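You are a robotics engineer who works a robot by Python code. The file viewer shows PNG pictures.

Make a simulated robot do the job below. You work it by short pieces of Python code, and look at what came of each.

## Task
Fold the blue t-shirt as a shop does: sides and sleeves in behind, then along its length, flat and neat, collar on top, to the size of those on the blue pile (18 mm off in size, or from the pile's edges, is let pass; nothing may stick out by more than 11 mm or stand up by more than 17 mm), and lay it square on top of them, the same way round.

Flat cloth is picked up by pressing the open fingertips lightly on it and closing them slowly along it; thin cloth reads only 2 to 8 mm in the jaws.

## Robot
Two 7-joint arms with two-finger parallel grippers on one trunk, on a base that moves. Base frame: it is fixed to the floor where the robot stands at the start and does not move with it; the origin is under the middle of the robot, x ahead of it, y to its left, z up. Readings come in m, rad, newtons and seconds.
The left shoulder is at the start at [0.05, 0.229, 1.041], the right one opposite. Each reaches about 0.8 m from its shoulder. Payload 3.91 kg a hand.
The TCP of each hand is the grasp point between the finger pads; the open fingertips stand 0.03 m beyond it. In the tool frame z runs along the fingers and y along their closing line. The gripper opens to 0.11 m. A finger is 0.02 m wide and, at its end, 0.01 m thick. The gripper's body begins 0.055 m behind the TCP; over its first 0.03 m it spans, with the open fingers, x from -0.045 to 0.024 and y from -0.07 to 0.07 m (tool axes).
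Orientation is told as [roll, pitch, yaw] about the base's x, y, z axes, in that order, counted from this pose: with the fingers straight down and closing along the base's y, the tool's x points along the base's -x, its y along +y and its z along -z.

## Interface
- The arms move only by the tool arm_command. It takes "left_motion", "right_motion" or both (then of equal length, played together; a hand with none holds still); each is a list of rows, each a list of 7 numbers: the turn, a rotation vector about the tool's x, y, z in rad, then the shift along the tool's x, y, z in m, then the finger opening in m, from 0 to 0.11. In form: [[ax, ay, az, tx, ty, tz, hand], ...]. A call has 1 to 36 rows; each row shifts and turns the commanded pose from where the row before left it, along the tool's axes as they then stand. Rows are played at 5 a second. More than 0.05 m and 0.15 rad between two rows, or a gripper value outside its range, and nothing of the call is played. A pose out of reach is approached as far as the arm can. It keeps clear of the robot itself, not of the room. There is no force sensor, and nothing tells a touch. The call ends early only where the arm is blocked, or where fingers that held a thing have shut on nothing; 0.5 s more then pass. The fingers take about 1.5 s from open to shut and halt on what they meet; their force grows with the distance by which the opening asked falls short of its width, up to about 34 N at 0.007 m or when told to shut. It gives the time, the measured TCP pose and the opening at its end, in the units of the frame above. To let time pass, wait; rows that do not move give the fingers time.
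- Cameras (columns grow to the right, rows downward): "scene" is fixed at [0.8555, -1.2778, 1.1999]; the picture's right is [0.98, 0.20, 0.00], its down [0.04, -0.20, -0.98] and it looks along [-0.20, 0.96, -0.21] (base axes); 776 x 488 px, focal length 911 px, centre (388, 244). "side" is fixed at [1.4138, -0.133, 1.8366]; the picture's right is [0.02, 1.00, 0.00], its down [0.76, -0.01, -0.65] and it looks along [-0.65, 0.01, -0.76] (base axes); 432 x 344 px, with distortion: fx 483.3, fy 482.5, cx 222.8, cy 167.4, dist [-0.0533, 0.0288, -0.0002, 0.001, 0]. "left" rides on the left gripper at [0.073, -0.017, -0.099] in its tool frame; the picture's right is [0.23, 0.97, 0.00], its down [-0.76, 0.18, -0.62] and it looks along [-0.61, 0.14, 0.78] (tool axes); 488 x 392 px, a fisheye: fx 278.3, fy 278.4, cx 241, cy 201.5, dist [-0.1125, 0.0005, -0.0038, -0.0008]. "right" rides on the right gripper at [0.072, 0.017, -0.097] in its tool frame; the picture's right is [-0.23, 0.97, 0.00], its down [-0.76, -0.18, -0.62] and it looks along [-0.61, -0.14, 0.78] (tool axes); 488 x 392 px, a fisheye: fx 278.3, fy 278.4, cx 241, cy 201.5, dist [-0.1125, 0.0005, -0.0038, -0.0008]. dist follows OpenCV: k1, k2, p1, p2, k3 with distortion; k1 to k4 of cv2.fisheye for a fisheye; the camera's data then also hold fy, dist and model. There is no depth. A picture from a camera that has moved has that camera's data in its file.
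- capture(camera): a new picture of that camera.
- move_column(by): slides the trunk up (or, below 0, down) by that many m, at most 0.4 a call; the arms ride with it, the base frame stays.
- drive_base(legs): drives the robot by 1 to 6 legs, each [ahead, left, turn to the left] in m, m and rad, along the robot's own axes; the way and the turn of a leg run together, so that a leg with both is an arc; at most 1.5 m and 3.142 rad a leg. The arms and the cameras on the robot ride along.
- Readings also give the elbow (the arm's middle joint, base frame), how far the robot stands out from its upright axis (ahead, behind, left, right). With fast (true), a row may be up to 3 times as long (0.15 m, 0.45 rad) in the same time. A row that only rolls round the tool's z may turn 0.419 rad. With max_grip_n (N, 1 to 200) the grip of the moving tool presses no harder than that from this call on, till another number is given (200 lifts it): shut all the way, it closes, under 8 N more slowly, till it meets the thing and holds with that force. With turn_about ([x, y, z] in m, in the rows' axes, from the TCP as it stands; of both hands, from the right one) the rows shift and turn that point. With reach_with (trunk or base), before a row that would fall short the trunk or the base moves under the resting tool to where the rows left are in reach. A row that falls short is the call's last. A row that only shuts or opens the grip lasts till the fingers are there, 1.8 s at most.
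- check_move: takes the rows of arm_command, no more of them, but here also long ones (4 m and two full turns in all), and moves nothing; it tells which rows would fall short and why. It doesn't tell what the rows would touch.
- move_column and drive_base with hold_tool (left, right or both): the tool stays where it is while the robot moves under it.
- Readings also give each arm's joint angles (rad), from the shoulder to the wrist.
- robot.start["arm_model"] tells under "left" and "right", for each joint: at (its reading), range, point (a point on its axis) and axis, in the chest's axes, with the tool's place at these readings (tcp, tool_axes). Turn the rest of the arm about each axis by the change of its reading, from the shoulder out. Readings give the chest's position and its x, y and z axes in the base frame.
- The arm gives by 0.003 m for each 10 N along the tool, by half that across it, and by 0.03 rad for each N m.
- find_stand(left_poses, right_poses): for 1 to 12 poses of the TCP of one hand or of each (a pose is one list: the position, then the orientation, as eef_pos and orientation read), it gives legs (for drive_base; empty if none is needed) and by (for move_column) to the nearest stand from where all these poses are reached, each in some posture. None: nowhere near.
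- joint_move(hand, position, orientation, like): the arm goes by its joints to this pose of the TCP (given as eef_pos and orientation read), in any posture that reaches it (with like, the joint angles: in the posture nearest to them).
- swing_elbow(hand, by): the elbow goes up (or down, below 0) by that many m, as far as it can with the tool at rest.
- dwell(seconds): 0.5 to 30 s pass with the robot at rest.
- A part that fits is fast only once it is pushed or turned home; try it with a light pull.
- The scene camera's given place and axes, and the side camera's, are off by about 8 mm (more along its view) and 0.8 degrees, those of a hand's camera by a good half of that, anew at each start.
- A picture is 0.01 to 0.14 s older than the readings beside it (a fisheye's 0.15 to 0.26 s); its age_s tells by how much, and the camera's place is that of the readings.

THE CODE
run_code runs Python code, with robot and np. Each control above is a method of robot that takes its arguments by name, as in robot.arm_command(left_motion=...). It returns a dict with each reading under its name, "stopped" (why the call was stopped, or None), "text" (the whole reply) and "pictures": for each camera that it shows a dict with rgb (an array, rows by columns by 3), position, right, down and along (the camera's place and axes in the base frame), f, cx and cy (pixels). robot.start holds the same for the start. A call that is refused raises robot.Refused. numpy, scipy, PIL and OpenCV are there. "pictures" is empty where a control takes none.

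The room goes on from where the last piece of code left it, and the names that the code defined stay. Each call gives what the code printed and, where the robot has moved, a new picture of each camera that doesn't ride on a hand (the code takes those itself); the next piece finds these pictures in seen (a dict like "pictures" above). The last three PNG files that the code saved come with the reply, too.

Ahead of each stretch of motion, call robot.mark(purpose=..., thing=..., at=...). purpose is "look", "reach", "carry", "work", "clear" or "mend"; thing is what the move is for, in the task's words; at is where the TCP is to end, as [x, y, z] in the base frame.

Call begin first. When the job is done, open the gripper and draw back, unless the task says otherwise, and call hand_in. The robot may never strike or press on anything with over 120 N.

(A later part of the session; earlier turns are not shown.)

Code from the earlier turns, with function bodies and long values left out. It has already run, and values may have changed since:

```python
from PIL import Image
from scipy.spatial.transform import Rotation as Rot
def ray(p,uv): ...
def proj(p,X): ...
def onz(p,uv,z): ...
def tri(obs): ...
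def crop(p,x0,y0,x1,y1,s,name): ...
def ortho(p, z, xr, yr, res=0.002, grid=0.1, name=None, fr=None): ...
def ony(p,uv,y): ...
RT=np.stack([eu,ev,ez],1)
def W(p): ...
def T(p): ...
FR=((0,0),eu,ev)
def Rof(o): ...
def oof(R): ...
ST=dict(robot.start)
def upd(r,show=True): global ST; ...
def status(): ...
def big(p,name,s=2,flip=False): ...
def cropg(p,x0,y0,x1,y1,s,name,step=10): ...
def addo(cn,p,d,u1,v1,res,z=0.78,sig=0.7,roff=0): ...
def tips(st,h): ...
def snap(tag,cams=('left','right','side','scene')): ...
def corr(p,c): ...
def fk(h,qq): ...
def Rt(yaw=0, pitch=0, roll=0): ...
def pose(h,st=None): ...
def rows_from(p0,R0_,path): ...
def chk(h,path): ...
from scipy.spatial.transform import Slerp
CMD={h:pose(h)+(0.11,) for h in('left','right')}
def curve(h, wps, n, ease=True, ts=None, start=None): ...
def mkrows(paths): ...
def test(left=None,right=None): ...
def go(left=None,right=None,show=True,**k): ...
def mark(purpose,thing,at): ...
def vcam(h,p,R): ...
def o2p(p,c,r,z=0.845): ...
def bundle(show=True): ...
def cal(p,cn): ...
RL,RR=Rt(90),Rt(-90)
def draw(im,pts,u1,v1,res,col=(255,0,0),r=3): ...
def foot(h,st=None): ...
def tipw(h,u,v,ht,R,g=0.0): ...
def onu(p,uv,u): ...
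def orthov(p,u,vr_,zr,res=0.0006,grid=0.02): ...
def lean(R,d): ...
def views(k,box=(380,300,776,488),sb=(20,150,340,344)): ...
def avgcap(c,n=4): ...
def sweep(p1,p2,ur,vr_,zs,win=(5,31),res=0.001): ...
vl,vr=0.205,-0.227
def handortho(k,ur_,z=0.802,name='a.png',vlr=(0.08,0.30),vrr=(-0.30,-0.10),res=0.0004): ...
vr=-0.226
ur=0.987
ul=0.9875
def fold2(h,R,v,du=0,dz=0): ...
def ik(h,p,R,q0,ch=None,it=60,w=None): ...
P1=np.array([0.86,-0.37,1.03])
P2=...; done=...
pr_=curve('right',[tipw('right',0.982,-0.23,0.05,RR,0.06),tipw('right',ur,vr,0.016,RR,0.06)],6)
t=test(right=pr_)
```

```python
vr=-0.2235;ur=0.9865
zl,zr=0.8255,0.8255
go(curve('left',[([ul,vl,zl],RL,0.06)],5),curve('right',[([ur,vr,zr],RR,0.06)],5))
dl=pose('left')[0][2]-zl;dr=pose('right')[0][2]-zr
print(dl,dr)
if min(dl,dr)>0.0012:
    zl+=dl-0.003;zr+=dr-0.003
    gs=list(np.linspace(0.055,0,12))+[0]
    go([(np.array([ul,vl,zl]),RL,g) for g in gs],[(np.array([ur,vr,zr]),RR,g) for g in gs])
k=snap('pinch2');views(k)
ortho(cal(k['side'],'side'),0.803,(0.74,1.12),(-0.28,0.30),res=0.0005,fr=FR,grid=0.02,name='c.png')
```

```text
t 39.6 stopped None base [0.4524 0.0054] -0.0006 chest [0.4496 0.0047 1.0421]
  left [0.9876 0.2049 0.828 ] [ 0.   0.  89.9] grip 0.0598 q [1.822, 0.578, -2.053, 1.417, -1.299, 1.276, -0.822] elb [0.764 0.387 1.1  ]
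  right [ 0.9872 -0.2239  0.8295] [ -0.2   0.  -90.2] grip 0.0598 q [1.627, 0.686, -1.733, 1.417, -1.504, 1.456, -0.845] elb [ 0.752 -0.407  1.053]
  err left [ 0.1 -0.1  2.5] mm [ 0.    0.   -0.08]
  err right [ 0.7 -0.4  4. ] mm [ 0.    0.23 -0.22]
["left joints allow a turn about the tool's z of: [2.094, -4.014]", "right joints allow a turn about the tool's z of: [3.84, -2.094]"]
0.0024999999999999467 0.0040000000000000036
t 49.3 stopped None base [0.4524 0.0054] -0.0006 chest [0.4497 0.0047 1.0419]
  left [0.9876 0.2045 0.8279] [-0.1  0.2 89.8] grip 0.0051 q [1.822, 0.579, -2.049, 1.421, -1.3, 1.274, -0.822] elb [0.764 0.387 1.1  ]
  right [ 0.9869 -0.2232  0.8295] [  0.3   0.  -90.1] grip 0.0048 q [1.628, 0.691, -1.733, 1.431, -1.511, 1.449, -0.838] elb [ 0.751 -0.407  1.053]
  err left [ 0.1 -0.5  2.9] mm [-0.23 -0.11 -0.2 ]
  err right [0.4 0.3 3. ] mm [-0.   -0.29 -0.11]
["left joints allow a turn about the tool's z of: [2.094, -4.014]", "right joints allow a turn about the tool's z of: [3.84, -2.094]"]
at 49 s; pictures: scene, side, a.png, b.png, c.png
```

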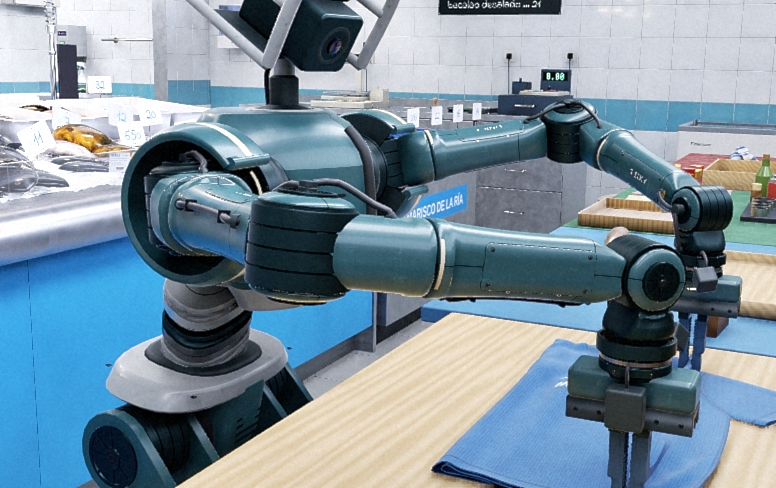

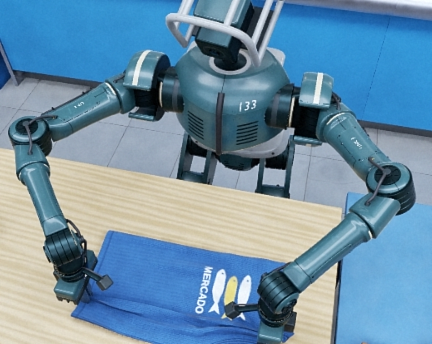

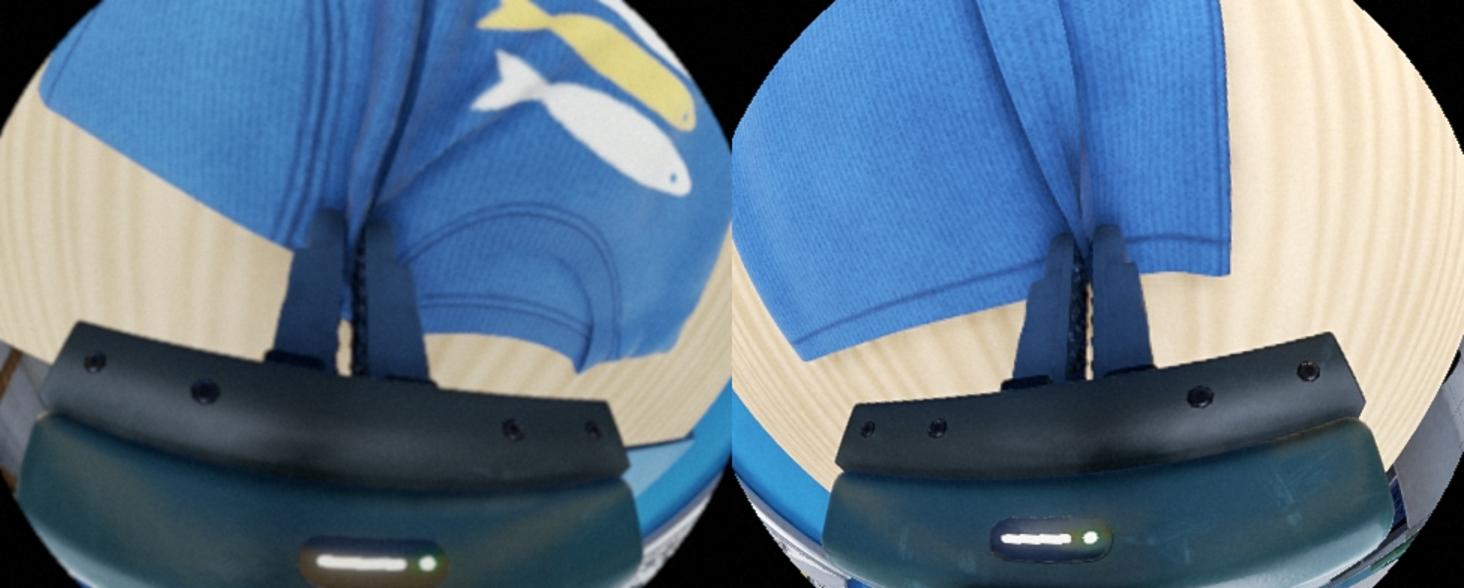

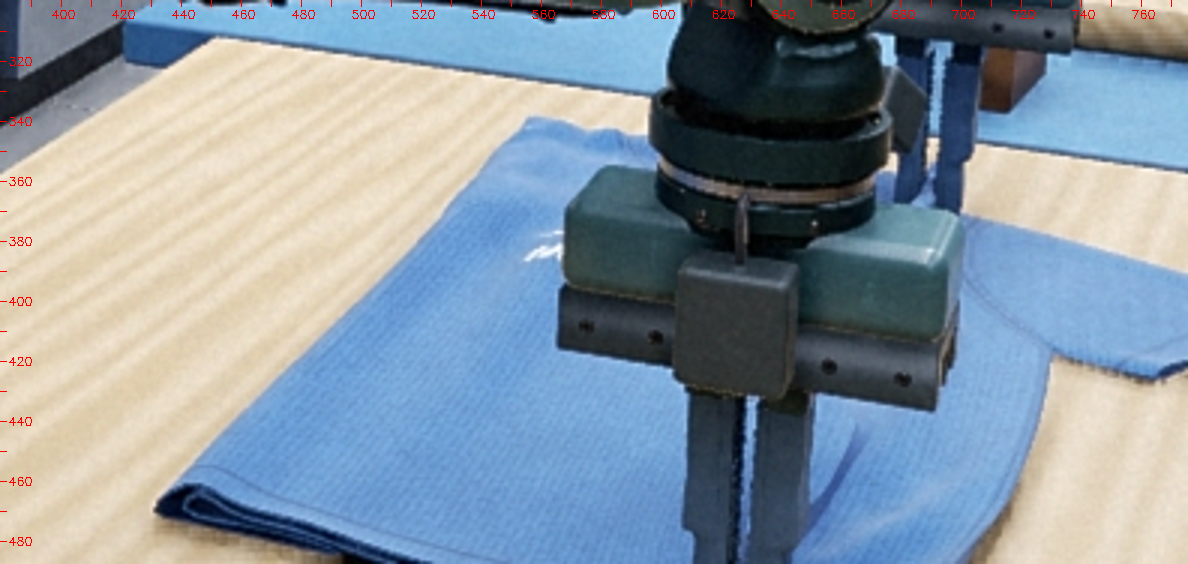

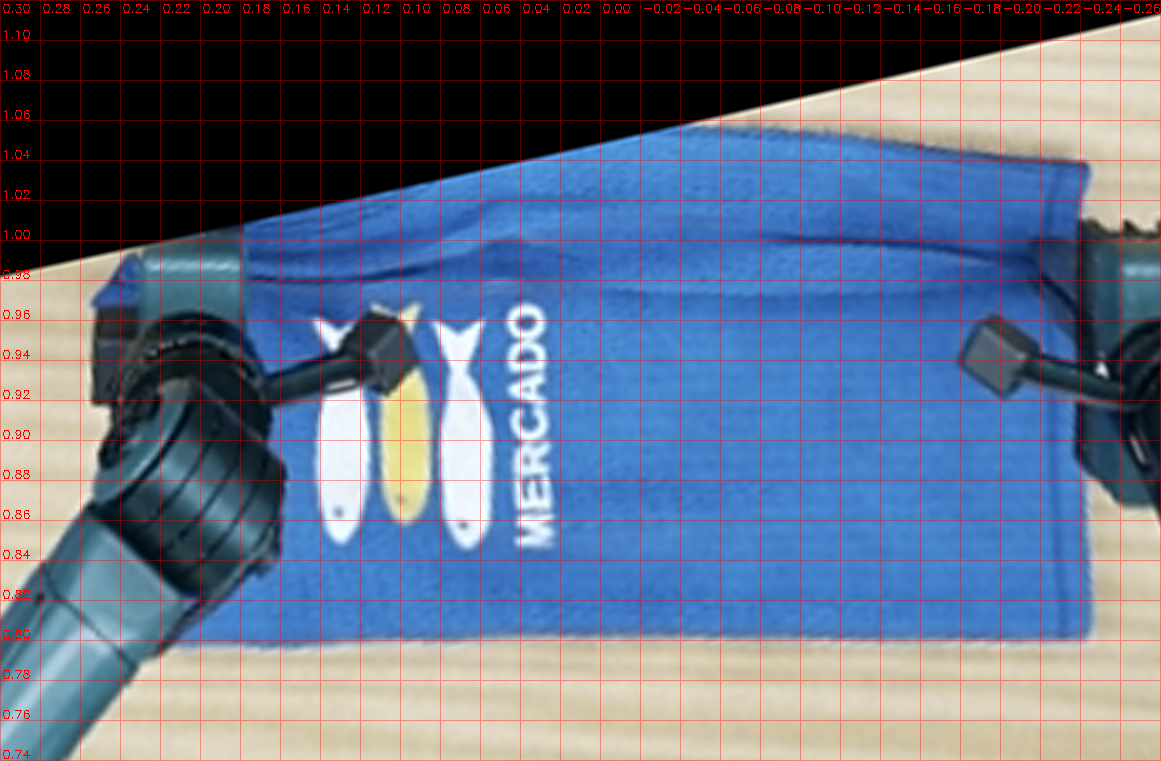

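```python
vl,vr=0.206,-0.2245
way=[(0.972,0.035),(0.895,0.11),(0.806,0.166)]
pl=curve('left',[tipw('left',u+0.0005,vl,h_-0.001,RL) for u,h_ in way],14)
pr_=curve('right',[tipw('right',u-0.0005,vr,h_,RR) for u,h_ in way],14)
t=test(pl,pr_);print(t)
if t.startswith('every'):
    mark('work','the blue t-shirt, fold the far side in behind',pr_[-1][0])
    go(pl,pr_)
    k=snap('lift2');views(k,box=(400,230,700,488))
```

```text
every row is in reach
t 52.5 stopped None base [0.4524 0.0054] -0.0006 chest [0.4503 0.0046 1.0409]
  left [0.8071 0.2062 0.9933] [ 0.1  0.2 90. ] grip 0.0048 q [2.311, 0.913, -1.93, 2.098, -1.072, 1.569, -0.466] elb [0.657 0.467 1.174]
  right [ 0.8057 -0.2242  0.9944] [  0.3  -0.2 -90.1] grip 0.0048 q [1.99, 1.023, -1.546, 2.105, -1.189, 1.782, -0.445] elb [ 0.662 -0.479  1.114]
  err left [0.6 0.2 0.3] mm [-0.17  0.11 -0.02]
  err right [0.2 0.3 0.4] mm [-0.17 -0.29 -0.1 ]
["left joints allow a turn about the tool's z of: [2.618, -3.665]", "right joints allow a turn about the tool's z of: [3.491, -2.618]"]
at 54 s; pictures: scene, side, a.png, b.png, c.png
```

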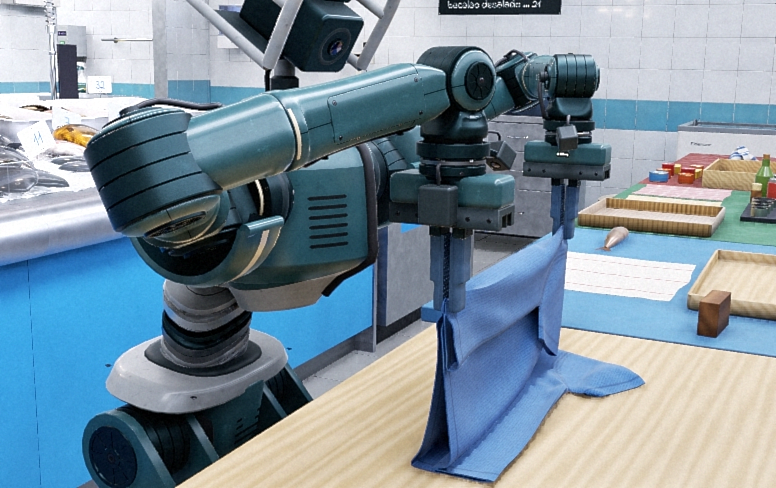

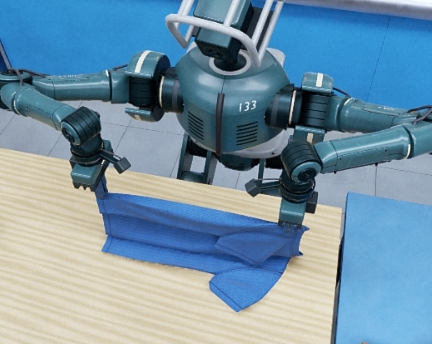

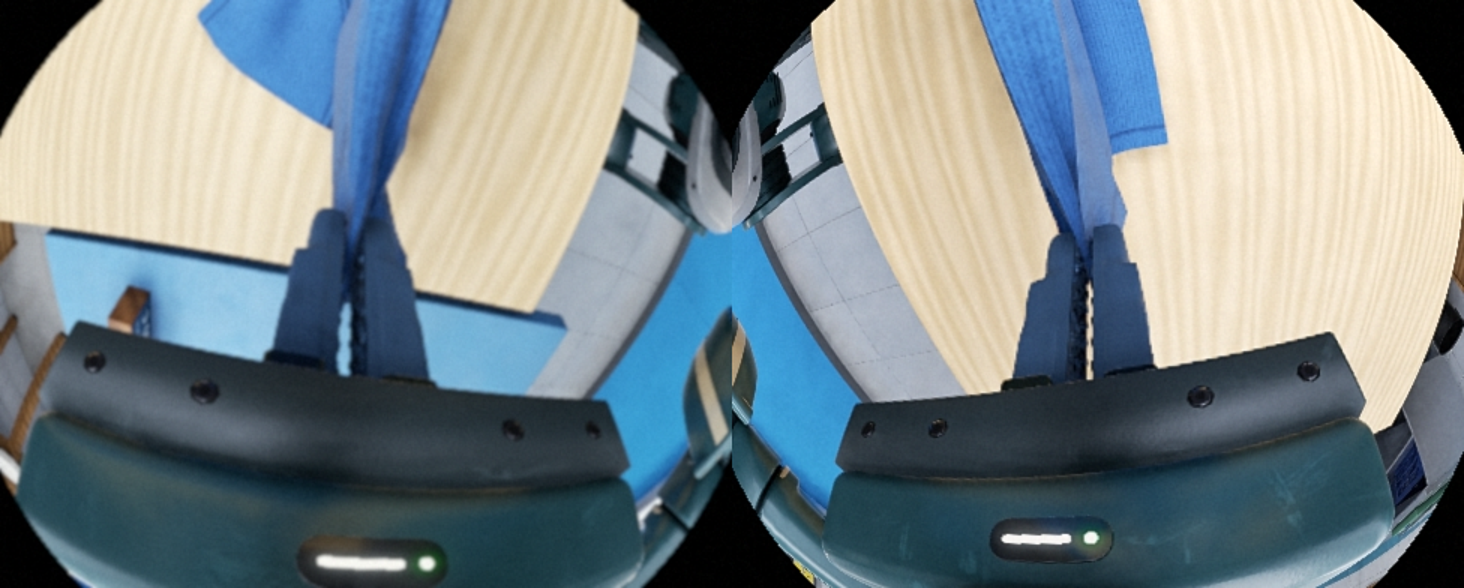

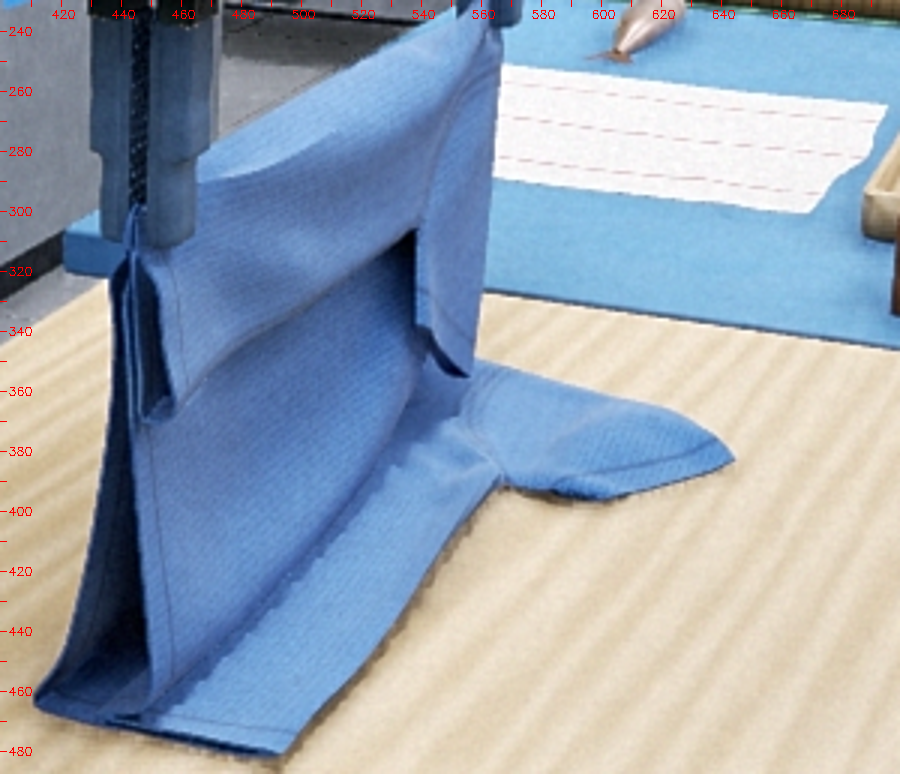

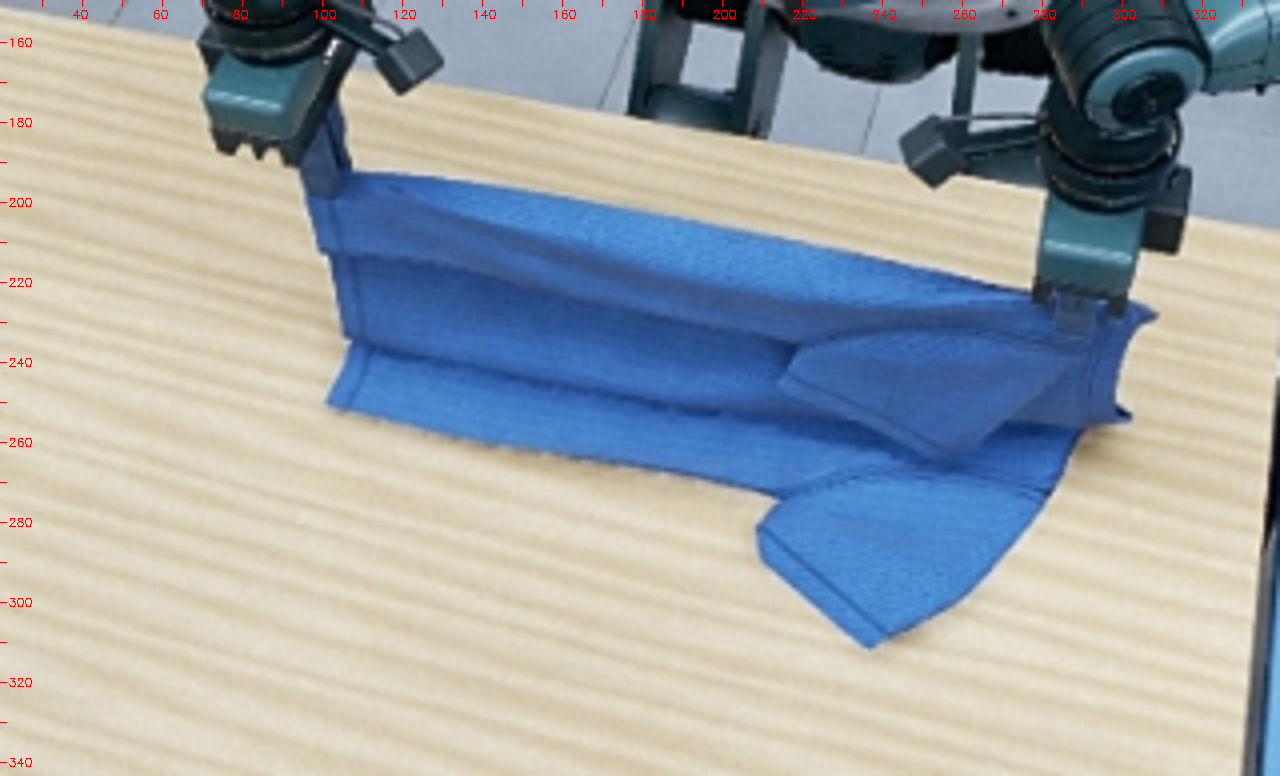

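```python
sd=cal(avgcap('side'),'side');sc=cal(avgcap('scene'),'scene')
for nm,a,b in [('hang tip',(554,355),(255,265)),('tip1',(644,383),(237,311.5)),('hem flap1',(494,481),(101,250.5)),('armpit1',(566,390),(214,273.5)),('armpit2',(538,306),(219,235.5)),('hem flap2',(453,369),(99,212.5))]:
    X,e=tri([(sc,a),(sd,b)]);print(nm,T(X).round(3),e)
def onv(p,uv,v):
    d=T(ray(p,uv));o=T(p['position']);t=(v-o[1])/d[:,1];return o+d*t[:,None]
print(onv(sc,[(411,464),(435,467),(450,468),(494,481)],-0.243).round(3))
cropg(sc,400,290,660,488,4,'a.png')
ortho(sd,0.80,(0.72,1.02),(-0.28,0.30),res=0.0005,fr=FR,grid=0.02,name='b.png')
```

```text
hang tip [0.821 0.142 0.81 ] [array([1. , 0.7]), array([ 0.1, -0.7])]
tip1 [0.944 0.123 0.798] [array([-0.5, -0.3]), array([-0.1,  0.3])]
hem flap1 [ 0.864 -0.24   0.801] [array([-1.7, -1.2]), array([-0.2,  0.8])]
armpit1 [0.861 0.049 0.798] [array([-0.3, -0.2]), array([-0. ,  0.2])]
armpit2 [0.818 0.053 0.902] [array([-0.6, -0.4]), array([-0. ,  0.4])]
hem flap2 [ 0.82  -0.239  0.907] [array([0.2, 0.2]), array([ 0. , -0.1])]
[[ 0.778 -0.243  0.801]
 [ 0.805 -0.243  0.803]
 [ 0.821 -0.243  0.806]
 [ 0.867 -0.243  0.802]]
at 54 s; pictures: a.png, b.png
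```

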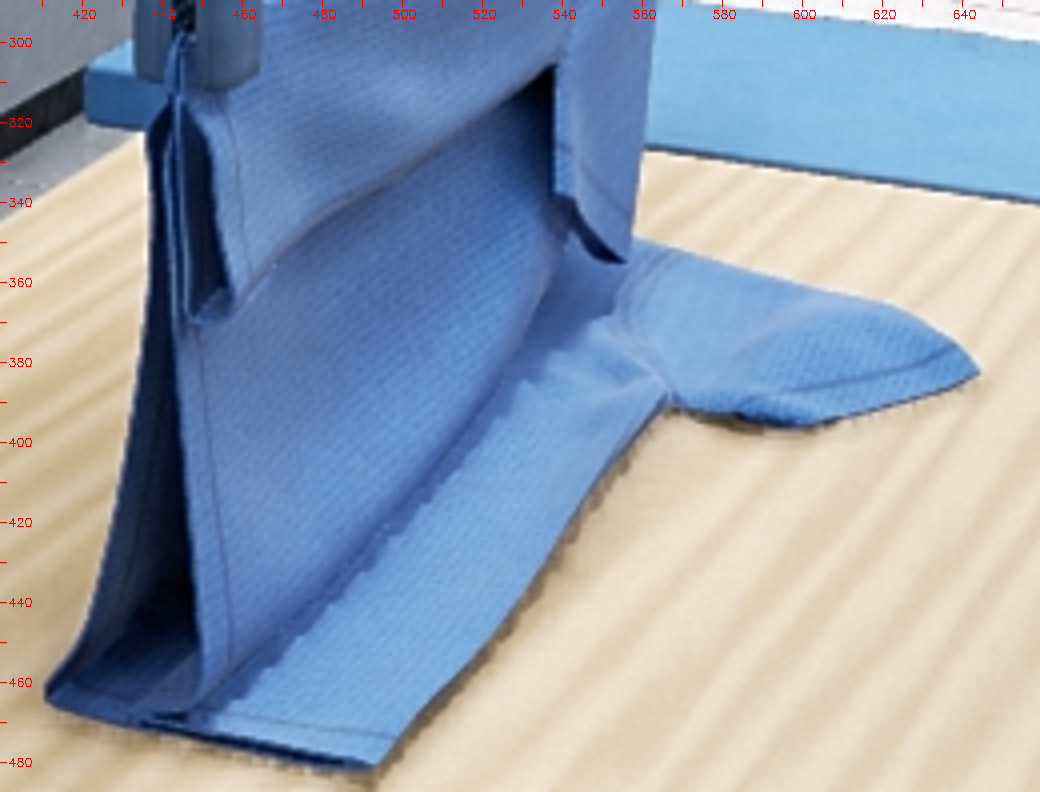

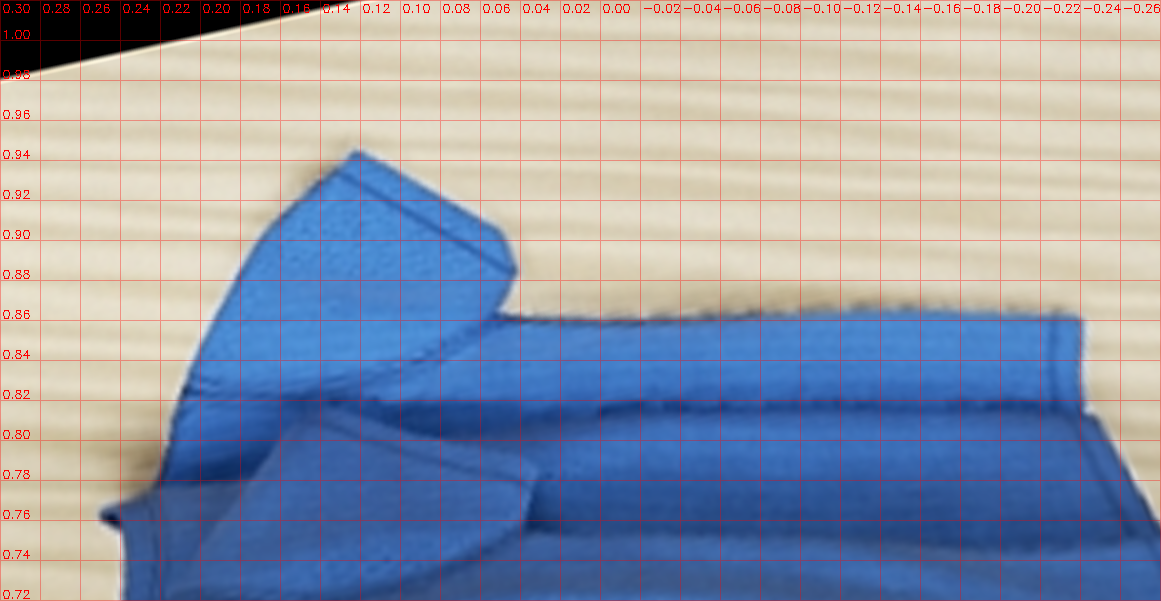

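```python
way=[(0.819,0.150,-3),(0.912,0.063,-17),(0.951,0.031,-21),(0.978,0.012,-22)]
pl=curve('left',[tipw('left',u+0.0005,vl,h_-0.001,lean(RL,a)) for u,h_,a in way],18)
pr_=curve('right',[tipw('right',u-0.0005,vr,h_,lean(RR,a)) for u,h_,a in way],18)
t=test(pl,pr_);print(t)
if t.startswith('every'):
    mark('work','the blue t-shirt, fold the far side in behind',pr_[-1][0])
    go(pl,pr_)
    k=snap('lay2');views(k)
    ortho(cal(k['side'],'side'),0.806,(0.74,1.06),(-0.28,0.30),res=0.0005,fr=FR,grid=0.02,name='c.png')
```

```text
every row is in reach
t 58.1 stopped None base [0.4524 0.0054] -0.0006 chest [0.4503 0.0046 1.042 ]
  left [0.9898 0.2056 0.8374] [21.7  0.  90. ] grip 0.0048 q [1.717, 0.379, -2.018, 0.951, -1.045, 1.672, -1.08] elb [0.794 0.331 1.076]
  right [ 0.989  -0.2238  0.838 ] [-21.7   0.  -89.9] grip 0.0046 q [1.595, 0.461, -1.733, 0.955, -1.288, 1.794, -1.077] elb [ 0.786 -0.345  1.046]
  err left [ 0.1 -0.4  0.6] mm [ 0.   -0.28  0.03]
  err right [0.2 0.7 0.2] mm [ 0.   -0.28  0.12]
["left joints allow a turn about the tool's z of: [1.92, -4.189]", "right joints allow a turn about the tool's z of: [4.189, -1.92]"]
at 59 s; pictures: scene, side, a.png, b.png, c.png
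```

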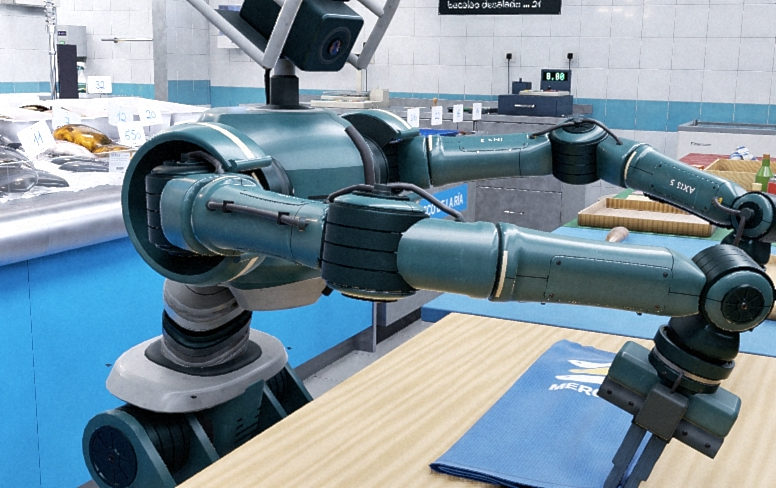

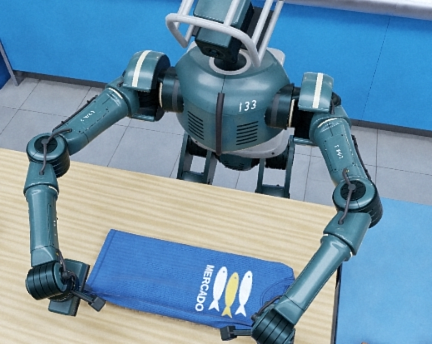

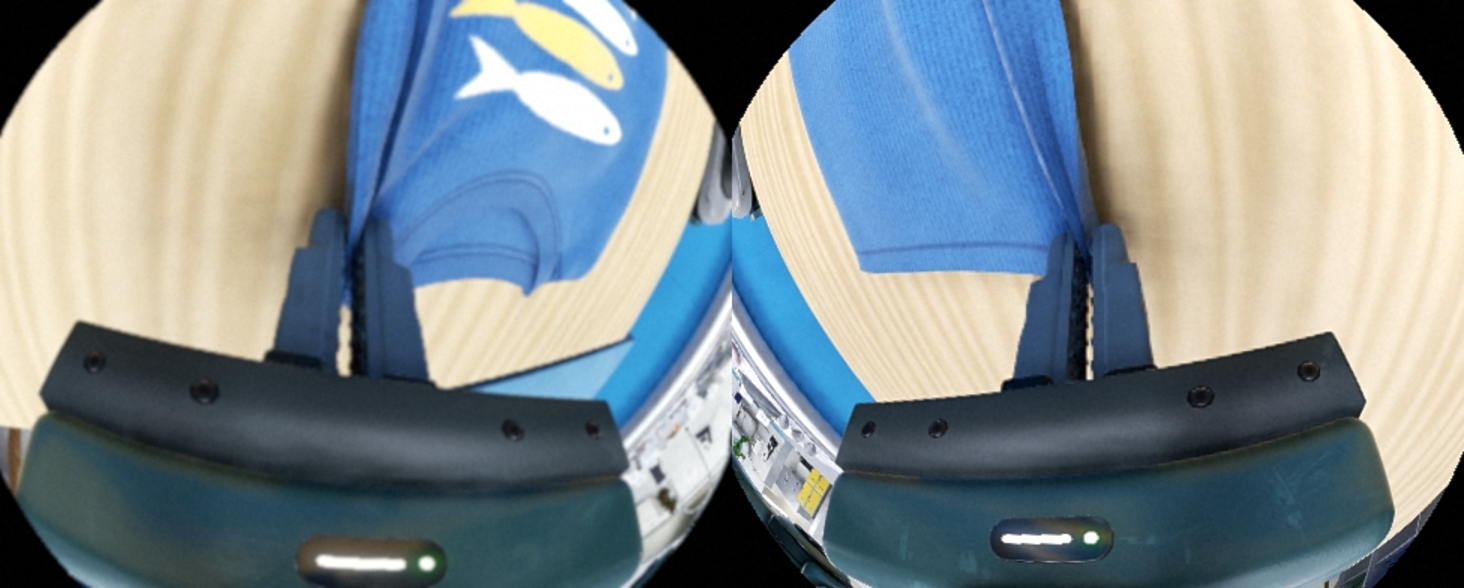

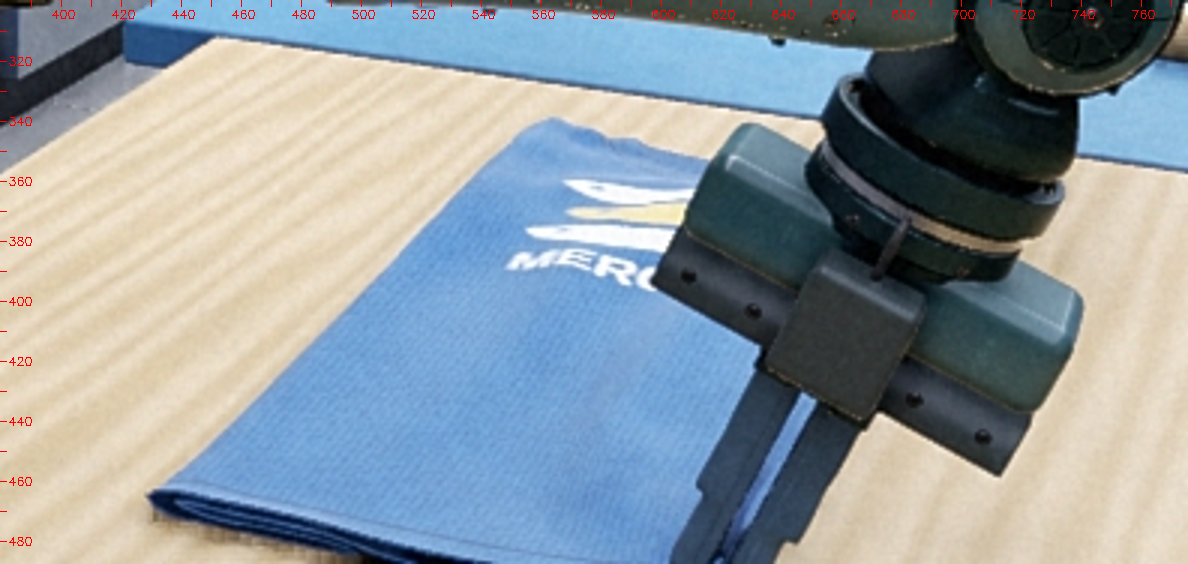

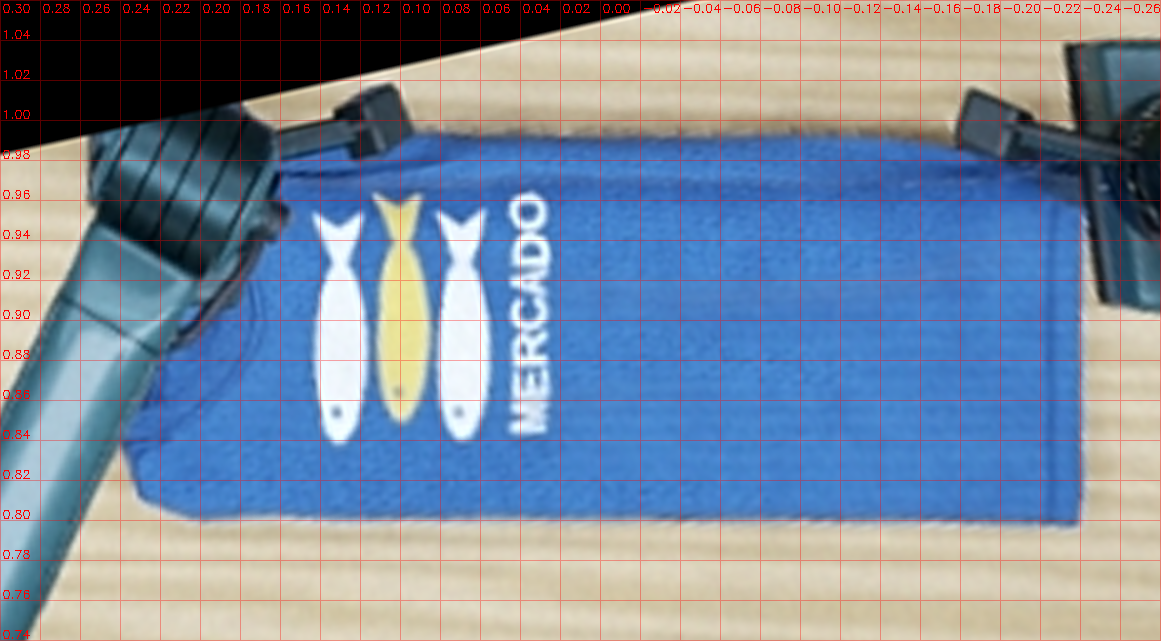

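```python
way=[(0.982,0.016,-22,0.02),(0.991,0.024,-19,0.04),(1.005,0.048,-11,0.05),(0.995,0.09,-2,0.06)]
ts=[0,0.2,0.42,0.72,1]
pl=curve('left',[tipw('left',u+0.0005,vl,h_-0.001,lean(RL,a),g) for u,h_,a,g in way],12,ease=False,ts=ts)
pr_=curve('right',[tipw('right',u-0.0005,vr,h_,lean(RR,a),g) for u,h_,a,g in way],12,ease=False,ts=ts)
t=test(pl,pr_);print(t)
if t.startswith('every'):
    mark('clear','the blue t-shirt, far fold',pr_[-1][0])
    go(pl,pr_)
    k=snap('rel2');views(k)
    ortho(cal(k['side'],'side'),0.806,(0.74,1.06),(-0.28,0.30),res=0.0005,fr=FR,grid=0.02,name='c.png')
```

```text
every row is in reach
t 61.4 stopped None base [0.4524 0.0054] -0.0006 chest [0.4506 0.0046 1.0415]
  left [0.9974 0.2064 0.9177] [ 2.1  0.2 89.8] grip 0.0598 q [1.963, 0.543, -2.016, 1.309, -1.161, 1.47, -0.908] elb [0.758 0.378 1.139]
  right [ 0.9958 -0.2248  0.9186] [ -1.6   0.  -89.9] grip 0.0605 q [1.791, 0.644, -1.714, 1.325, -1.381, 1.627, -0.901] elb [ 0.754 -0.396  1.095]
  err left [0.9 0.4 0.7] mm [-0.17  0.12 -0.2 ]
  err right [ 0.2 -0.3  0.6] mm [ 0.   -0.4   0.07]
["left joints allow a turn about the tool's z of: [2.094, -4.014]", "right joints allow a turn about the tool's z of: [4.014, -2.094]"]
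at 61 s; pictures: scene, side, a.png, b.png, c.png
```

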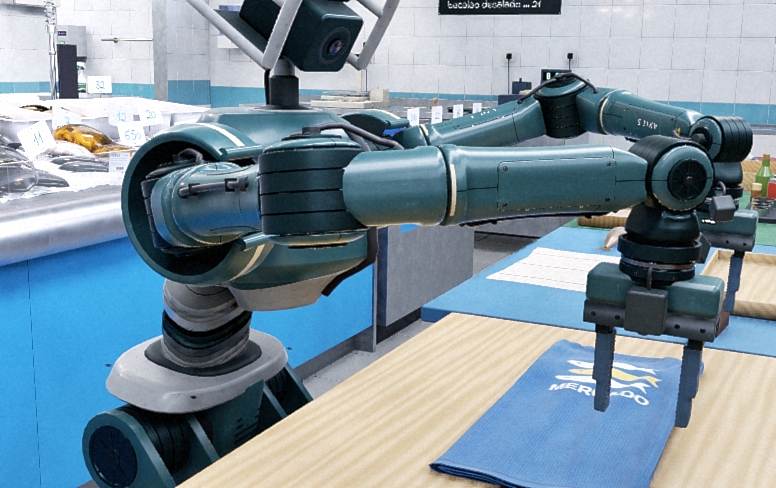

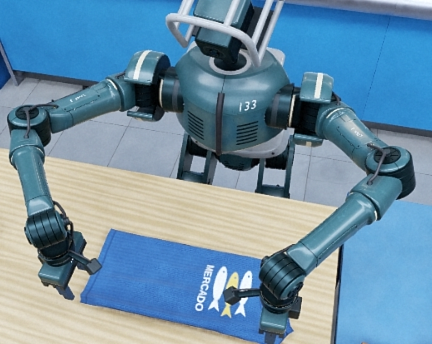

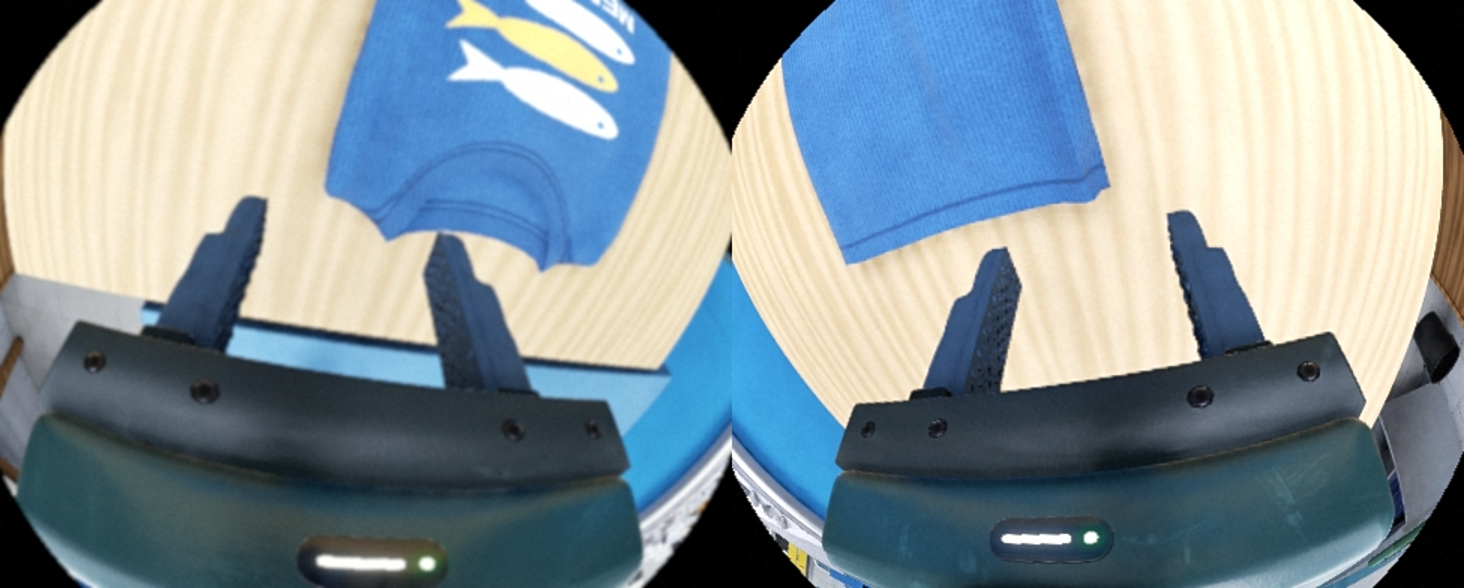

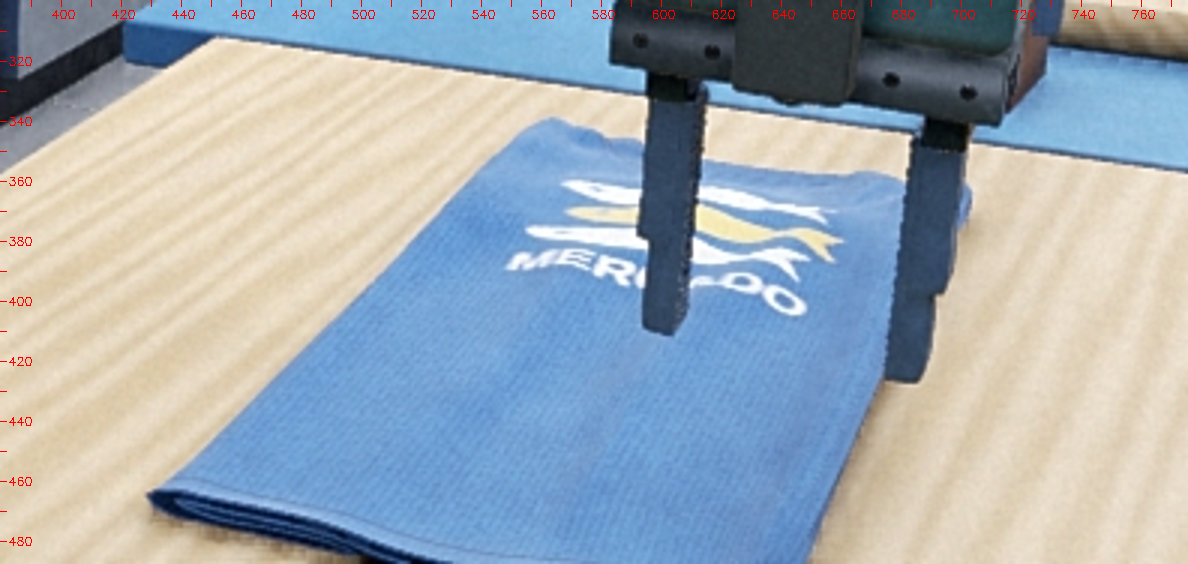

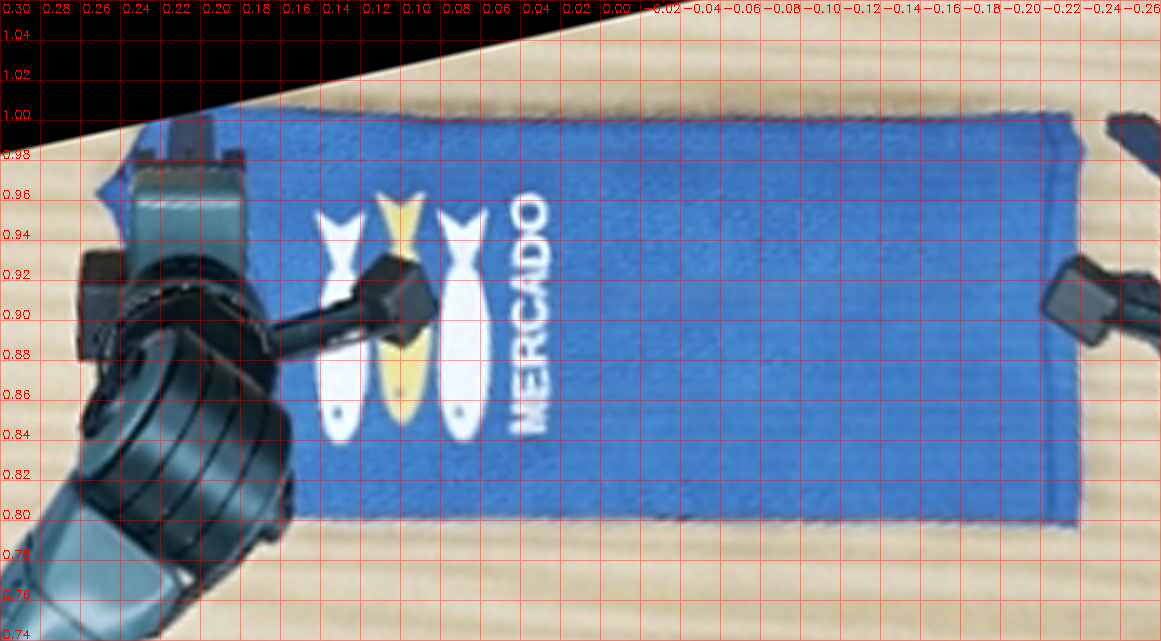

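```python
sd=cal(avgcap('side'),'side');sc=cal(avgcap('scene'),'scene');lc=cal(k['left'],'left')
print('hip ring',onv(sc,[(288,355),(310,398),(377,240)],0.0).round(3),onv(sc,[(310,398)],0.1).round(3))
def RLm(lat=0,yaw=0,fw=0):  # left hand, far; lat: wrist leans away from the other hand
    return Rot.from_euler('z',yaw,degrees=True).as_matrix()@Rot.from_euler('x',-fw,degrees=True).as_matrix()@Rt(180,-lat)
def RRm(lat=0,yaw=0,fw=0):
    return Rot.from_euler('z',yaw,degrees=True).as_matrix()@Rot.from_euler('x',-fw,degrees=True).as_matrix()@Rt(-180,lat)
for lat,half in((0,0.074),(0,0.08),(3,0.076),(5,0.076),(7,0.076)):
    pl=curve('left',[tipw('left',0.985,0.06,0.075,Rt(155,-lat),0.06),tipw('left',0.9+half,0,0.03,RLm(lat),0.06),tipw('left',0.9+half,0,0.0,RLm(lat),0.06)],17)
    pr_=curve('right',[tipw('right',0.84,-0.07,0.075,Rt(-155,lat),0.06),tipw('right',0.9-half,0,0.03,RRm(lat),0.06),tipw('right',0.9-half,0,0.0,RRm(lat),0.06)],17)
    print(lat,half,test(pl,pr_)[:400])
for u in (1.09,1.10,1.105,1.11,1.115): print(u,chk('left',[([u,0.2334,0.852],RL,0.06)])[:120])
a=ortho(lc,0.808,(0.78,1.03),(0.02,0.28),res=0.0004,fr=FR,grid=0.02);b=ortho(cal(k['right'],'right'),0.806,(0.78,1.03),(-0.28,-0.08),res=0.0004,fr=FR,grid=0.02)
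Image.fromarray(np.hstack([a,b])).save('a.png');cropg(sc,520,330,720,420,6,'b.png')
```

```text
hip ring [[0.482 0.    0.799]
 [0.517 0.    0.743]
 [0.618 0.    0.975]] [[0.459 0.1   0.698]]
0 0.074 every row is in reach
0 0.08 every row is in reach
3 0.076 every row is in reach
5 0.076 every row is in reach
7 0.076 every row is in reach
1.09 every row is in reach
1.1 every row is in reach
1.105 every row is in reach
1.11 every row is in reach
1.115 every row is in reach
at 61 s; pictures: scene, side, a.png, b.png
```

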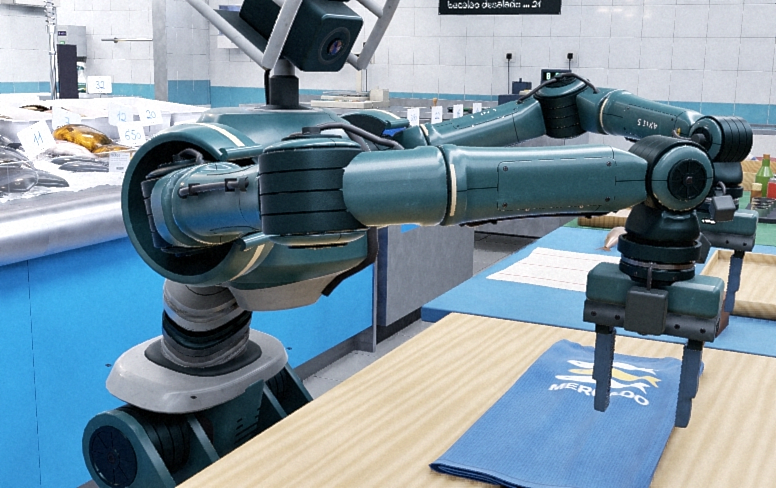

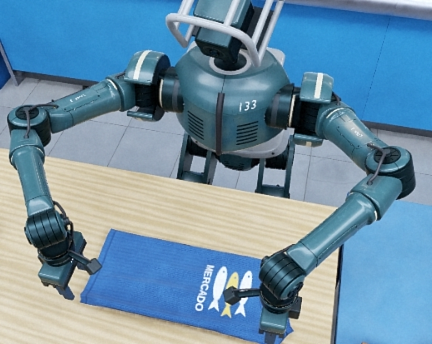

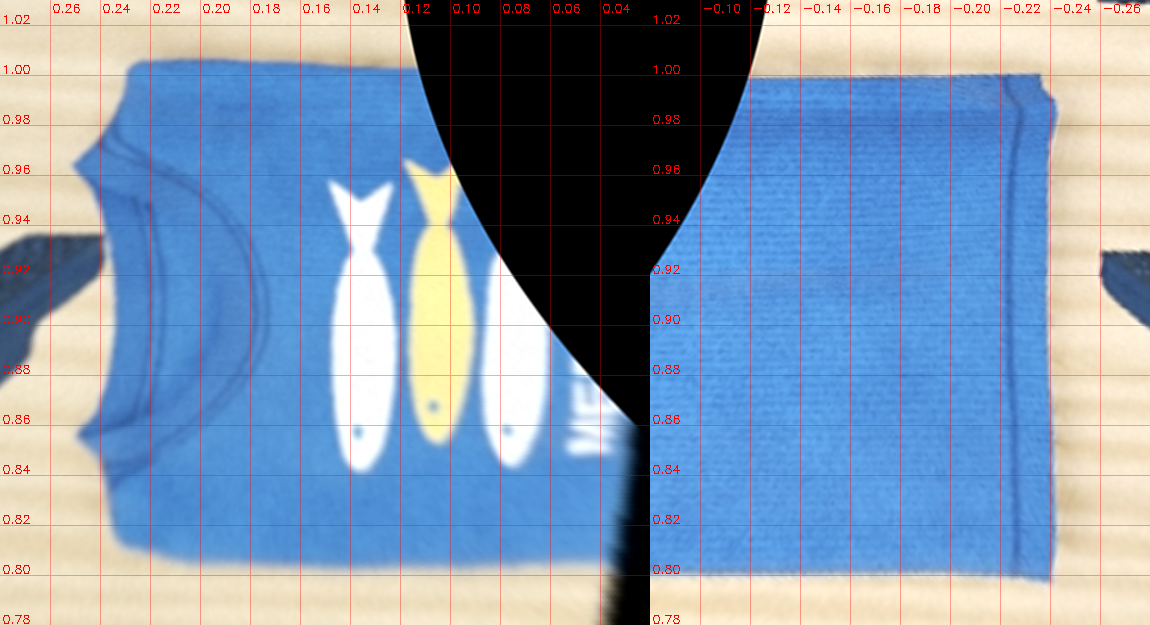

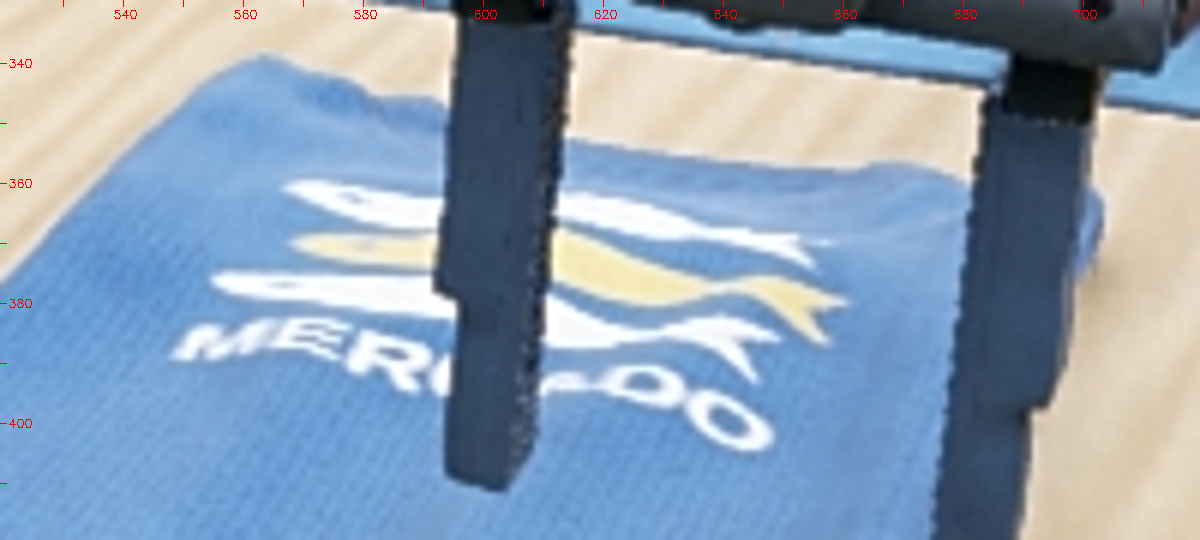

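```python
for lat,half in((0,0.04),(0,0.055),(0,0.062),(0,0.068)):
    pl=curve('left',[tipw('left',0.985,0.06,0.075,Rt(155,-lat),0.06),tipw('left',0.9+half,0,0.03,RLm(lat),0.06),tipw('left',0.9+half,0,0.0,RLm(lat),0.06)],17)
    pr_=curve('right',[tipw('right',0.84,-0.07,0.075,Rt(-155,lat),0.06),tipw('right',0.9-half,0,0.03,RRm(lat),0.06),tipw('right',0.9-half,0,0.0,RRm(lat),0.06)],17)
    print(lat,half,test(pl,pr_)[:300])
def pair(c,yaw,half,lat,fw=0,g=0.0):
    # c: midpoint of the two fingertips (u,v,z); yaw 0: left hand far, 90: left hand at the left; fw: fingers point back along the laying direction
    d=np.array([np.cos(np.radians(yaw)),np.sin(np.radians(yaw)),0]);c=np.array(c,float)
    Ra,Rb=RLm(lat,yaw,-fw),RRm(lat,yaw,-fw)
    return (c+half*d-Ra@[0,0,0.03],Ra,g),(c-half*d-Rb@[0,0,0.03],Rb,g)
def chk2(seq):
    kw={}
    for i,h in enumerate(('left','right')):
        p,R=pose(h);kw[h+'_motion']=rows_from(p,R,[s[i] for s in seq])
    return robot.check_move(**kw)['text']
print(pair([0.9,0,0.8],90,0.076,3,10)[0][1][:,2])
seq=[pair([0.9,0,0.8],0,0.076,3),pair([0.9,0,1.04],0,0.076,3),pair([0.87,-0.03,1.08],30,0.076,3),pair([0.84,-0.06,1.09],60,0.076,3),pair([0.82,-0.07,1.09],87,0.076,3),pair([0.9,-0.07,1.0],87,0.076,3),pair([1.0,-0.07,0.87],87,0.076,3,15)]
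print(chk2(seq))
qa=np.array(ST['left_joint angles']);qb=np.array(ST['right_joint angles']);prev=(CMD['left'],CMD['right'])
for s in seq:
    for f in np.linspace(0,1,6)[1:]:
        for i,h in enumerate(('left','right')):
            Ri=Slerp([0,1],Rot.from_matrix([prev[i][1],s[i][1]]))(f).as_matrix();pi_=prev[i][0]+(s[i][0]-prev[i][0])*f
            if i==0: qa,ea=ik(h,pi_,Ri,qa)
            else: qb,eb=ik(h,pi_,Ri,qb)
    prev=s;print(qa.round(2),round(ea,3),qb.round(2),round(eb,3))
```

```text
0 0.04 left hand would fall short: row 14, 15 (row 14: the arm would meet the other arm; short by 0.005 m and 0.017 rad; another posture of the arm reaches the last pose; with reach_with the robot looks for a place from which the rows are in reach)
0 0.055 every row is in reach
0 0.062 every row is in reach
0 0.068 every row is in reach
[-0.1734102  -0.05233596 -0.98345811]
every row is in reach
[ 1.85 -0.   -2.16  1.1  -0.98  1.24  0.91] 0.0 [ 1.75  0.28 -1.82  1.91 -1.53  1.33  1.61] 0.0
[ 2.15 -0.08 -1.99  0.75 -0.82  1.75  0.76] 0.0 [ 2.11  0.28 -1.49  1.66 -1.08  1.73  1.44] 0.0
[ 2.31  0.02 -2.02  0.96 -0.69  1.72  1.36] 0.0 [ 2.1   0.48 -1.34  1.76 -1.03  1.88  0.91] 0.0
[ 2.49  0.1  -2.07  1.26 -0.56  1.58  1.98] 0.0 [ 2.03  0.62 -1.21  1.81 -1.02  2.    0.34] 0.0
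[ 2.68  0.14 -2.14  1.5  -0.43  1.46  2.49] 0.0 [ 2.03  0.67 -1.25  1.76 -1.03  2.01 -0.23] 0.0
[ 2.45  0.07 -2.25  1.4  -0.54  1.3   2.4 ] 0.0 [ 1.84  0.65 -1.36  1.67 -1.28  1.87 -0.42] 0.0
[ 1.81 -0.22 -2.35  0.45 -0.55  1.67  2.05] 0.0 [ 1.61  0.37 -1.5   0.98 -1.37  1.83 -0.86] 0.0
at 61 s; pictures: scene, side
```

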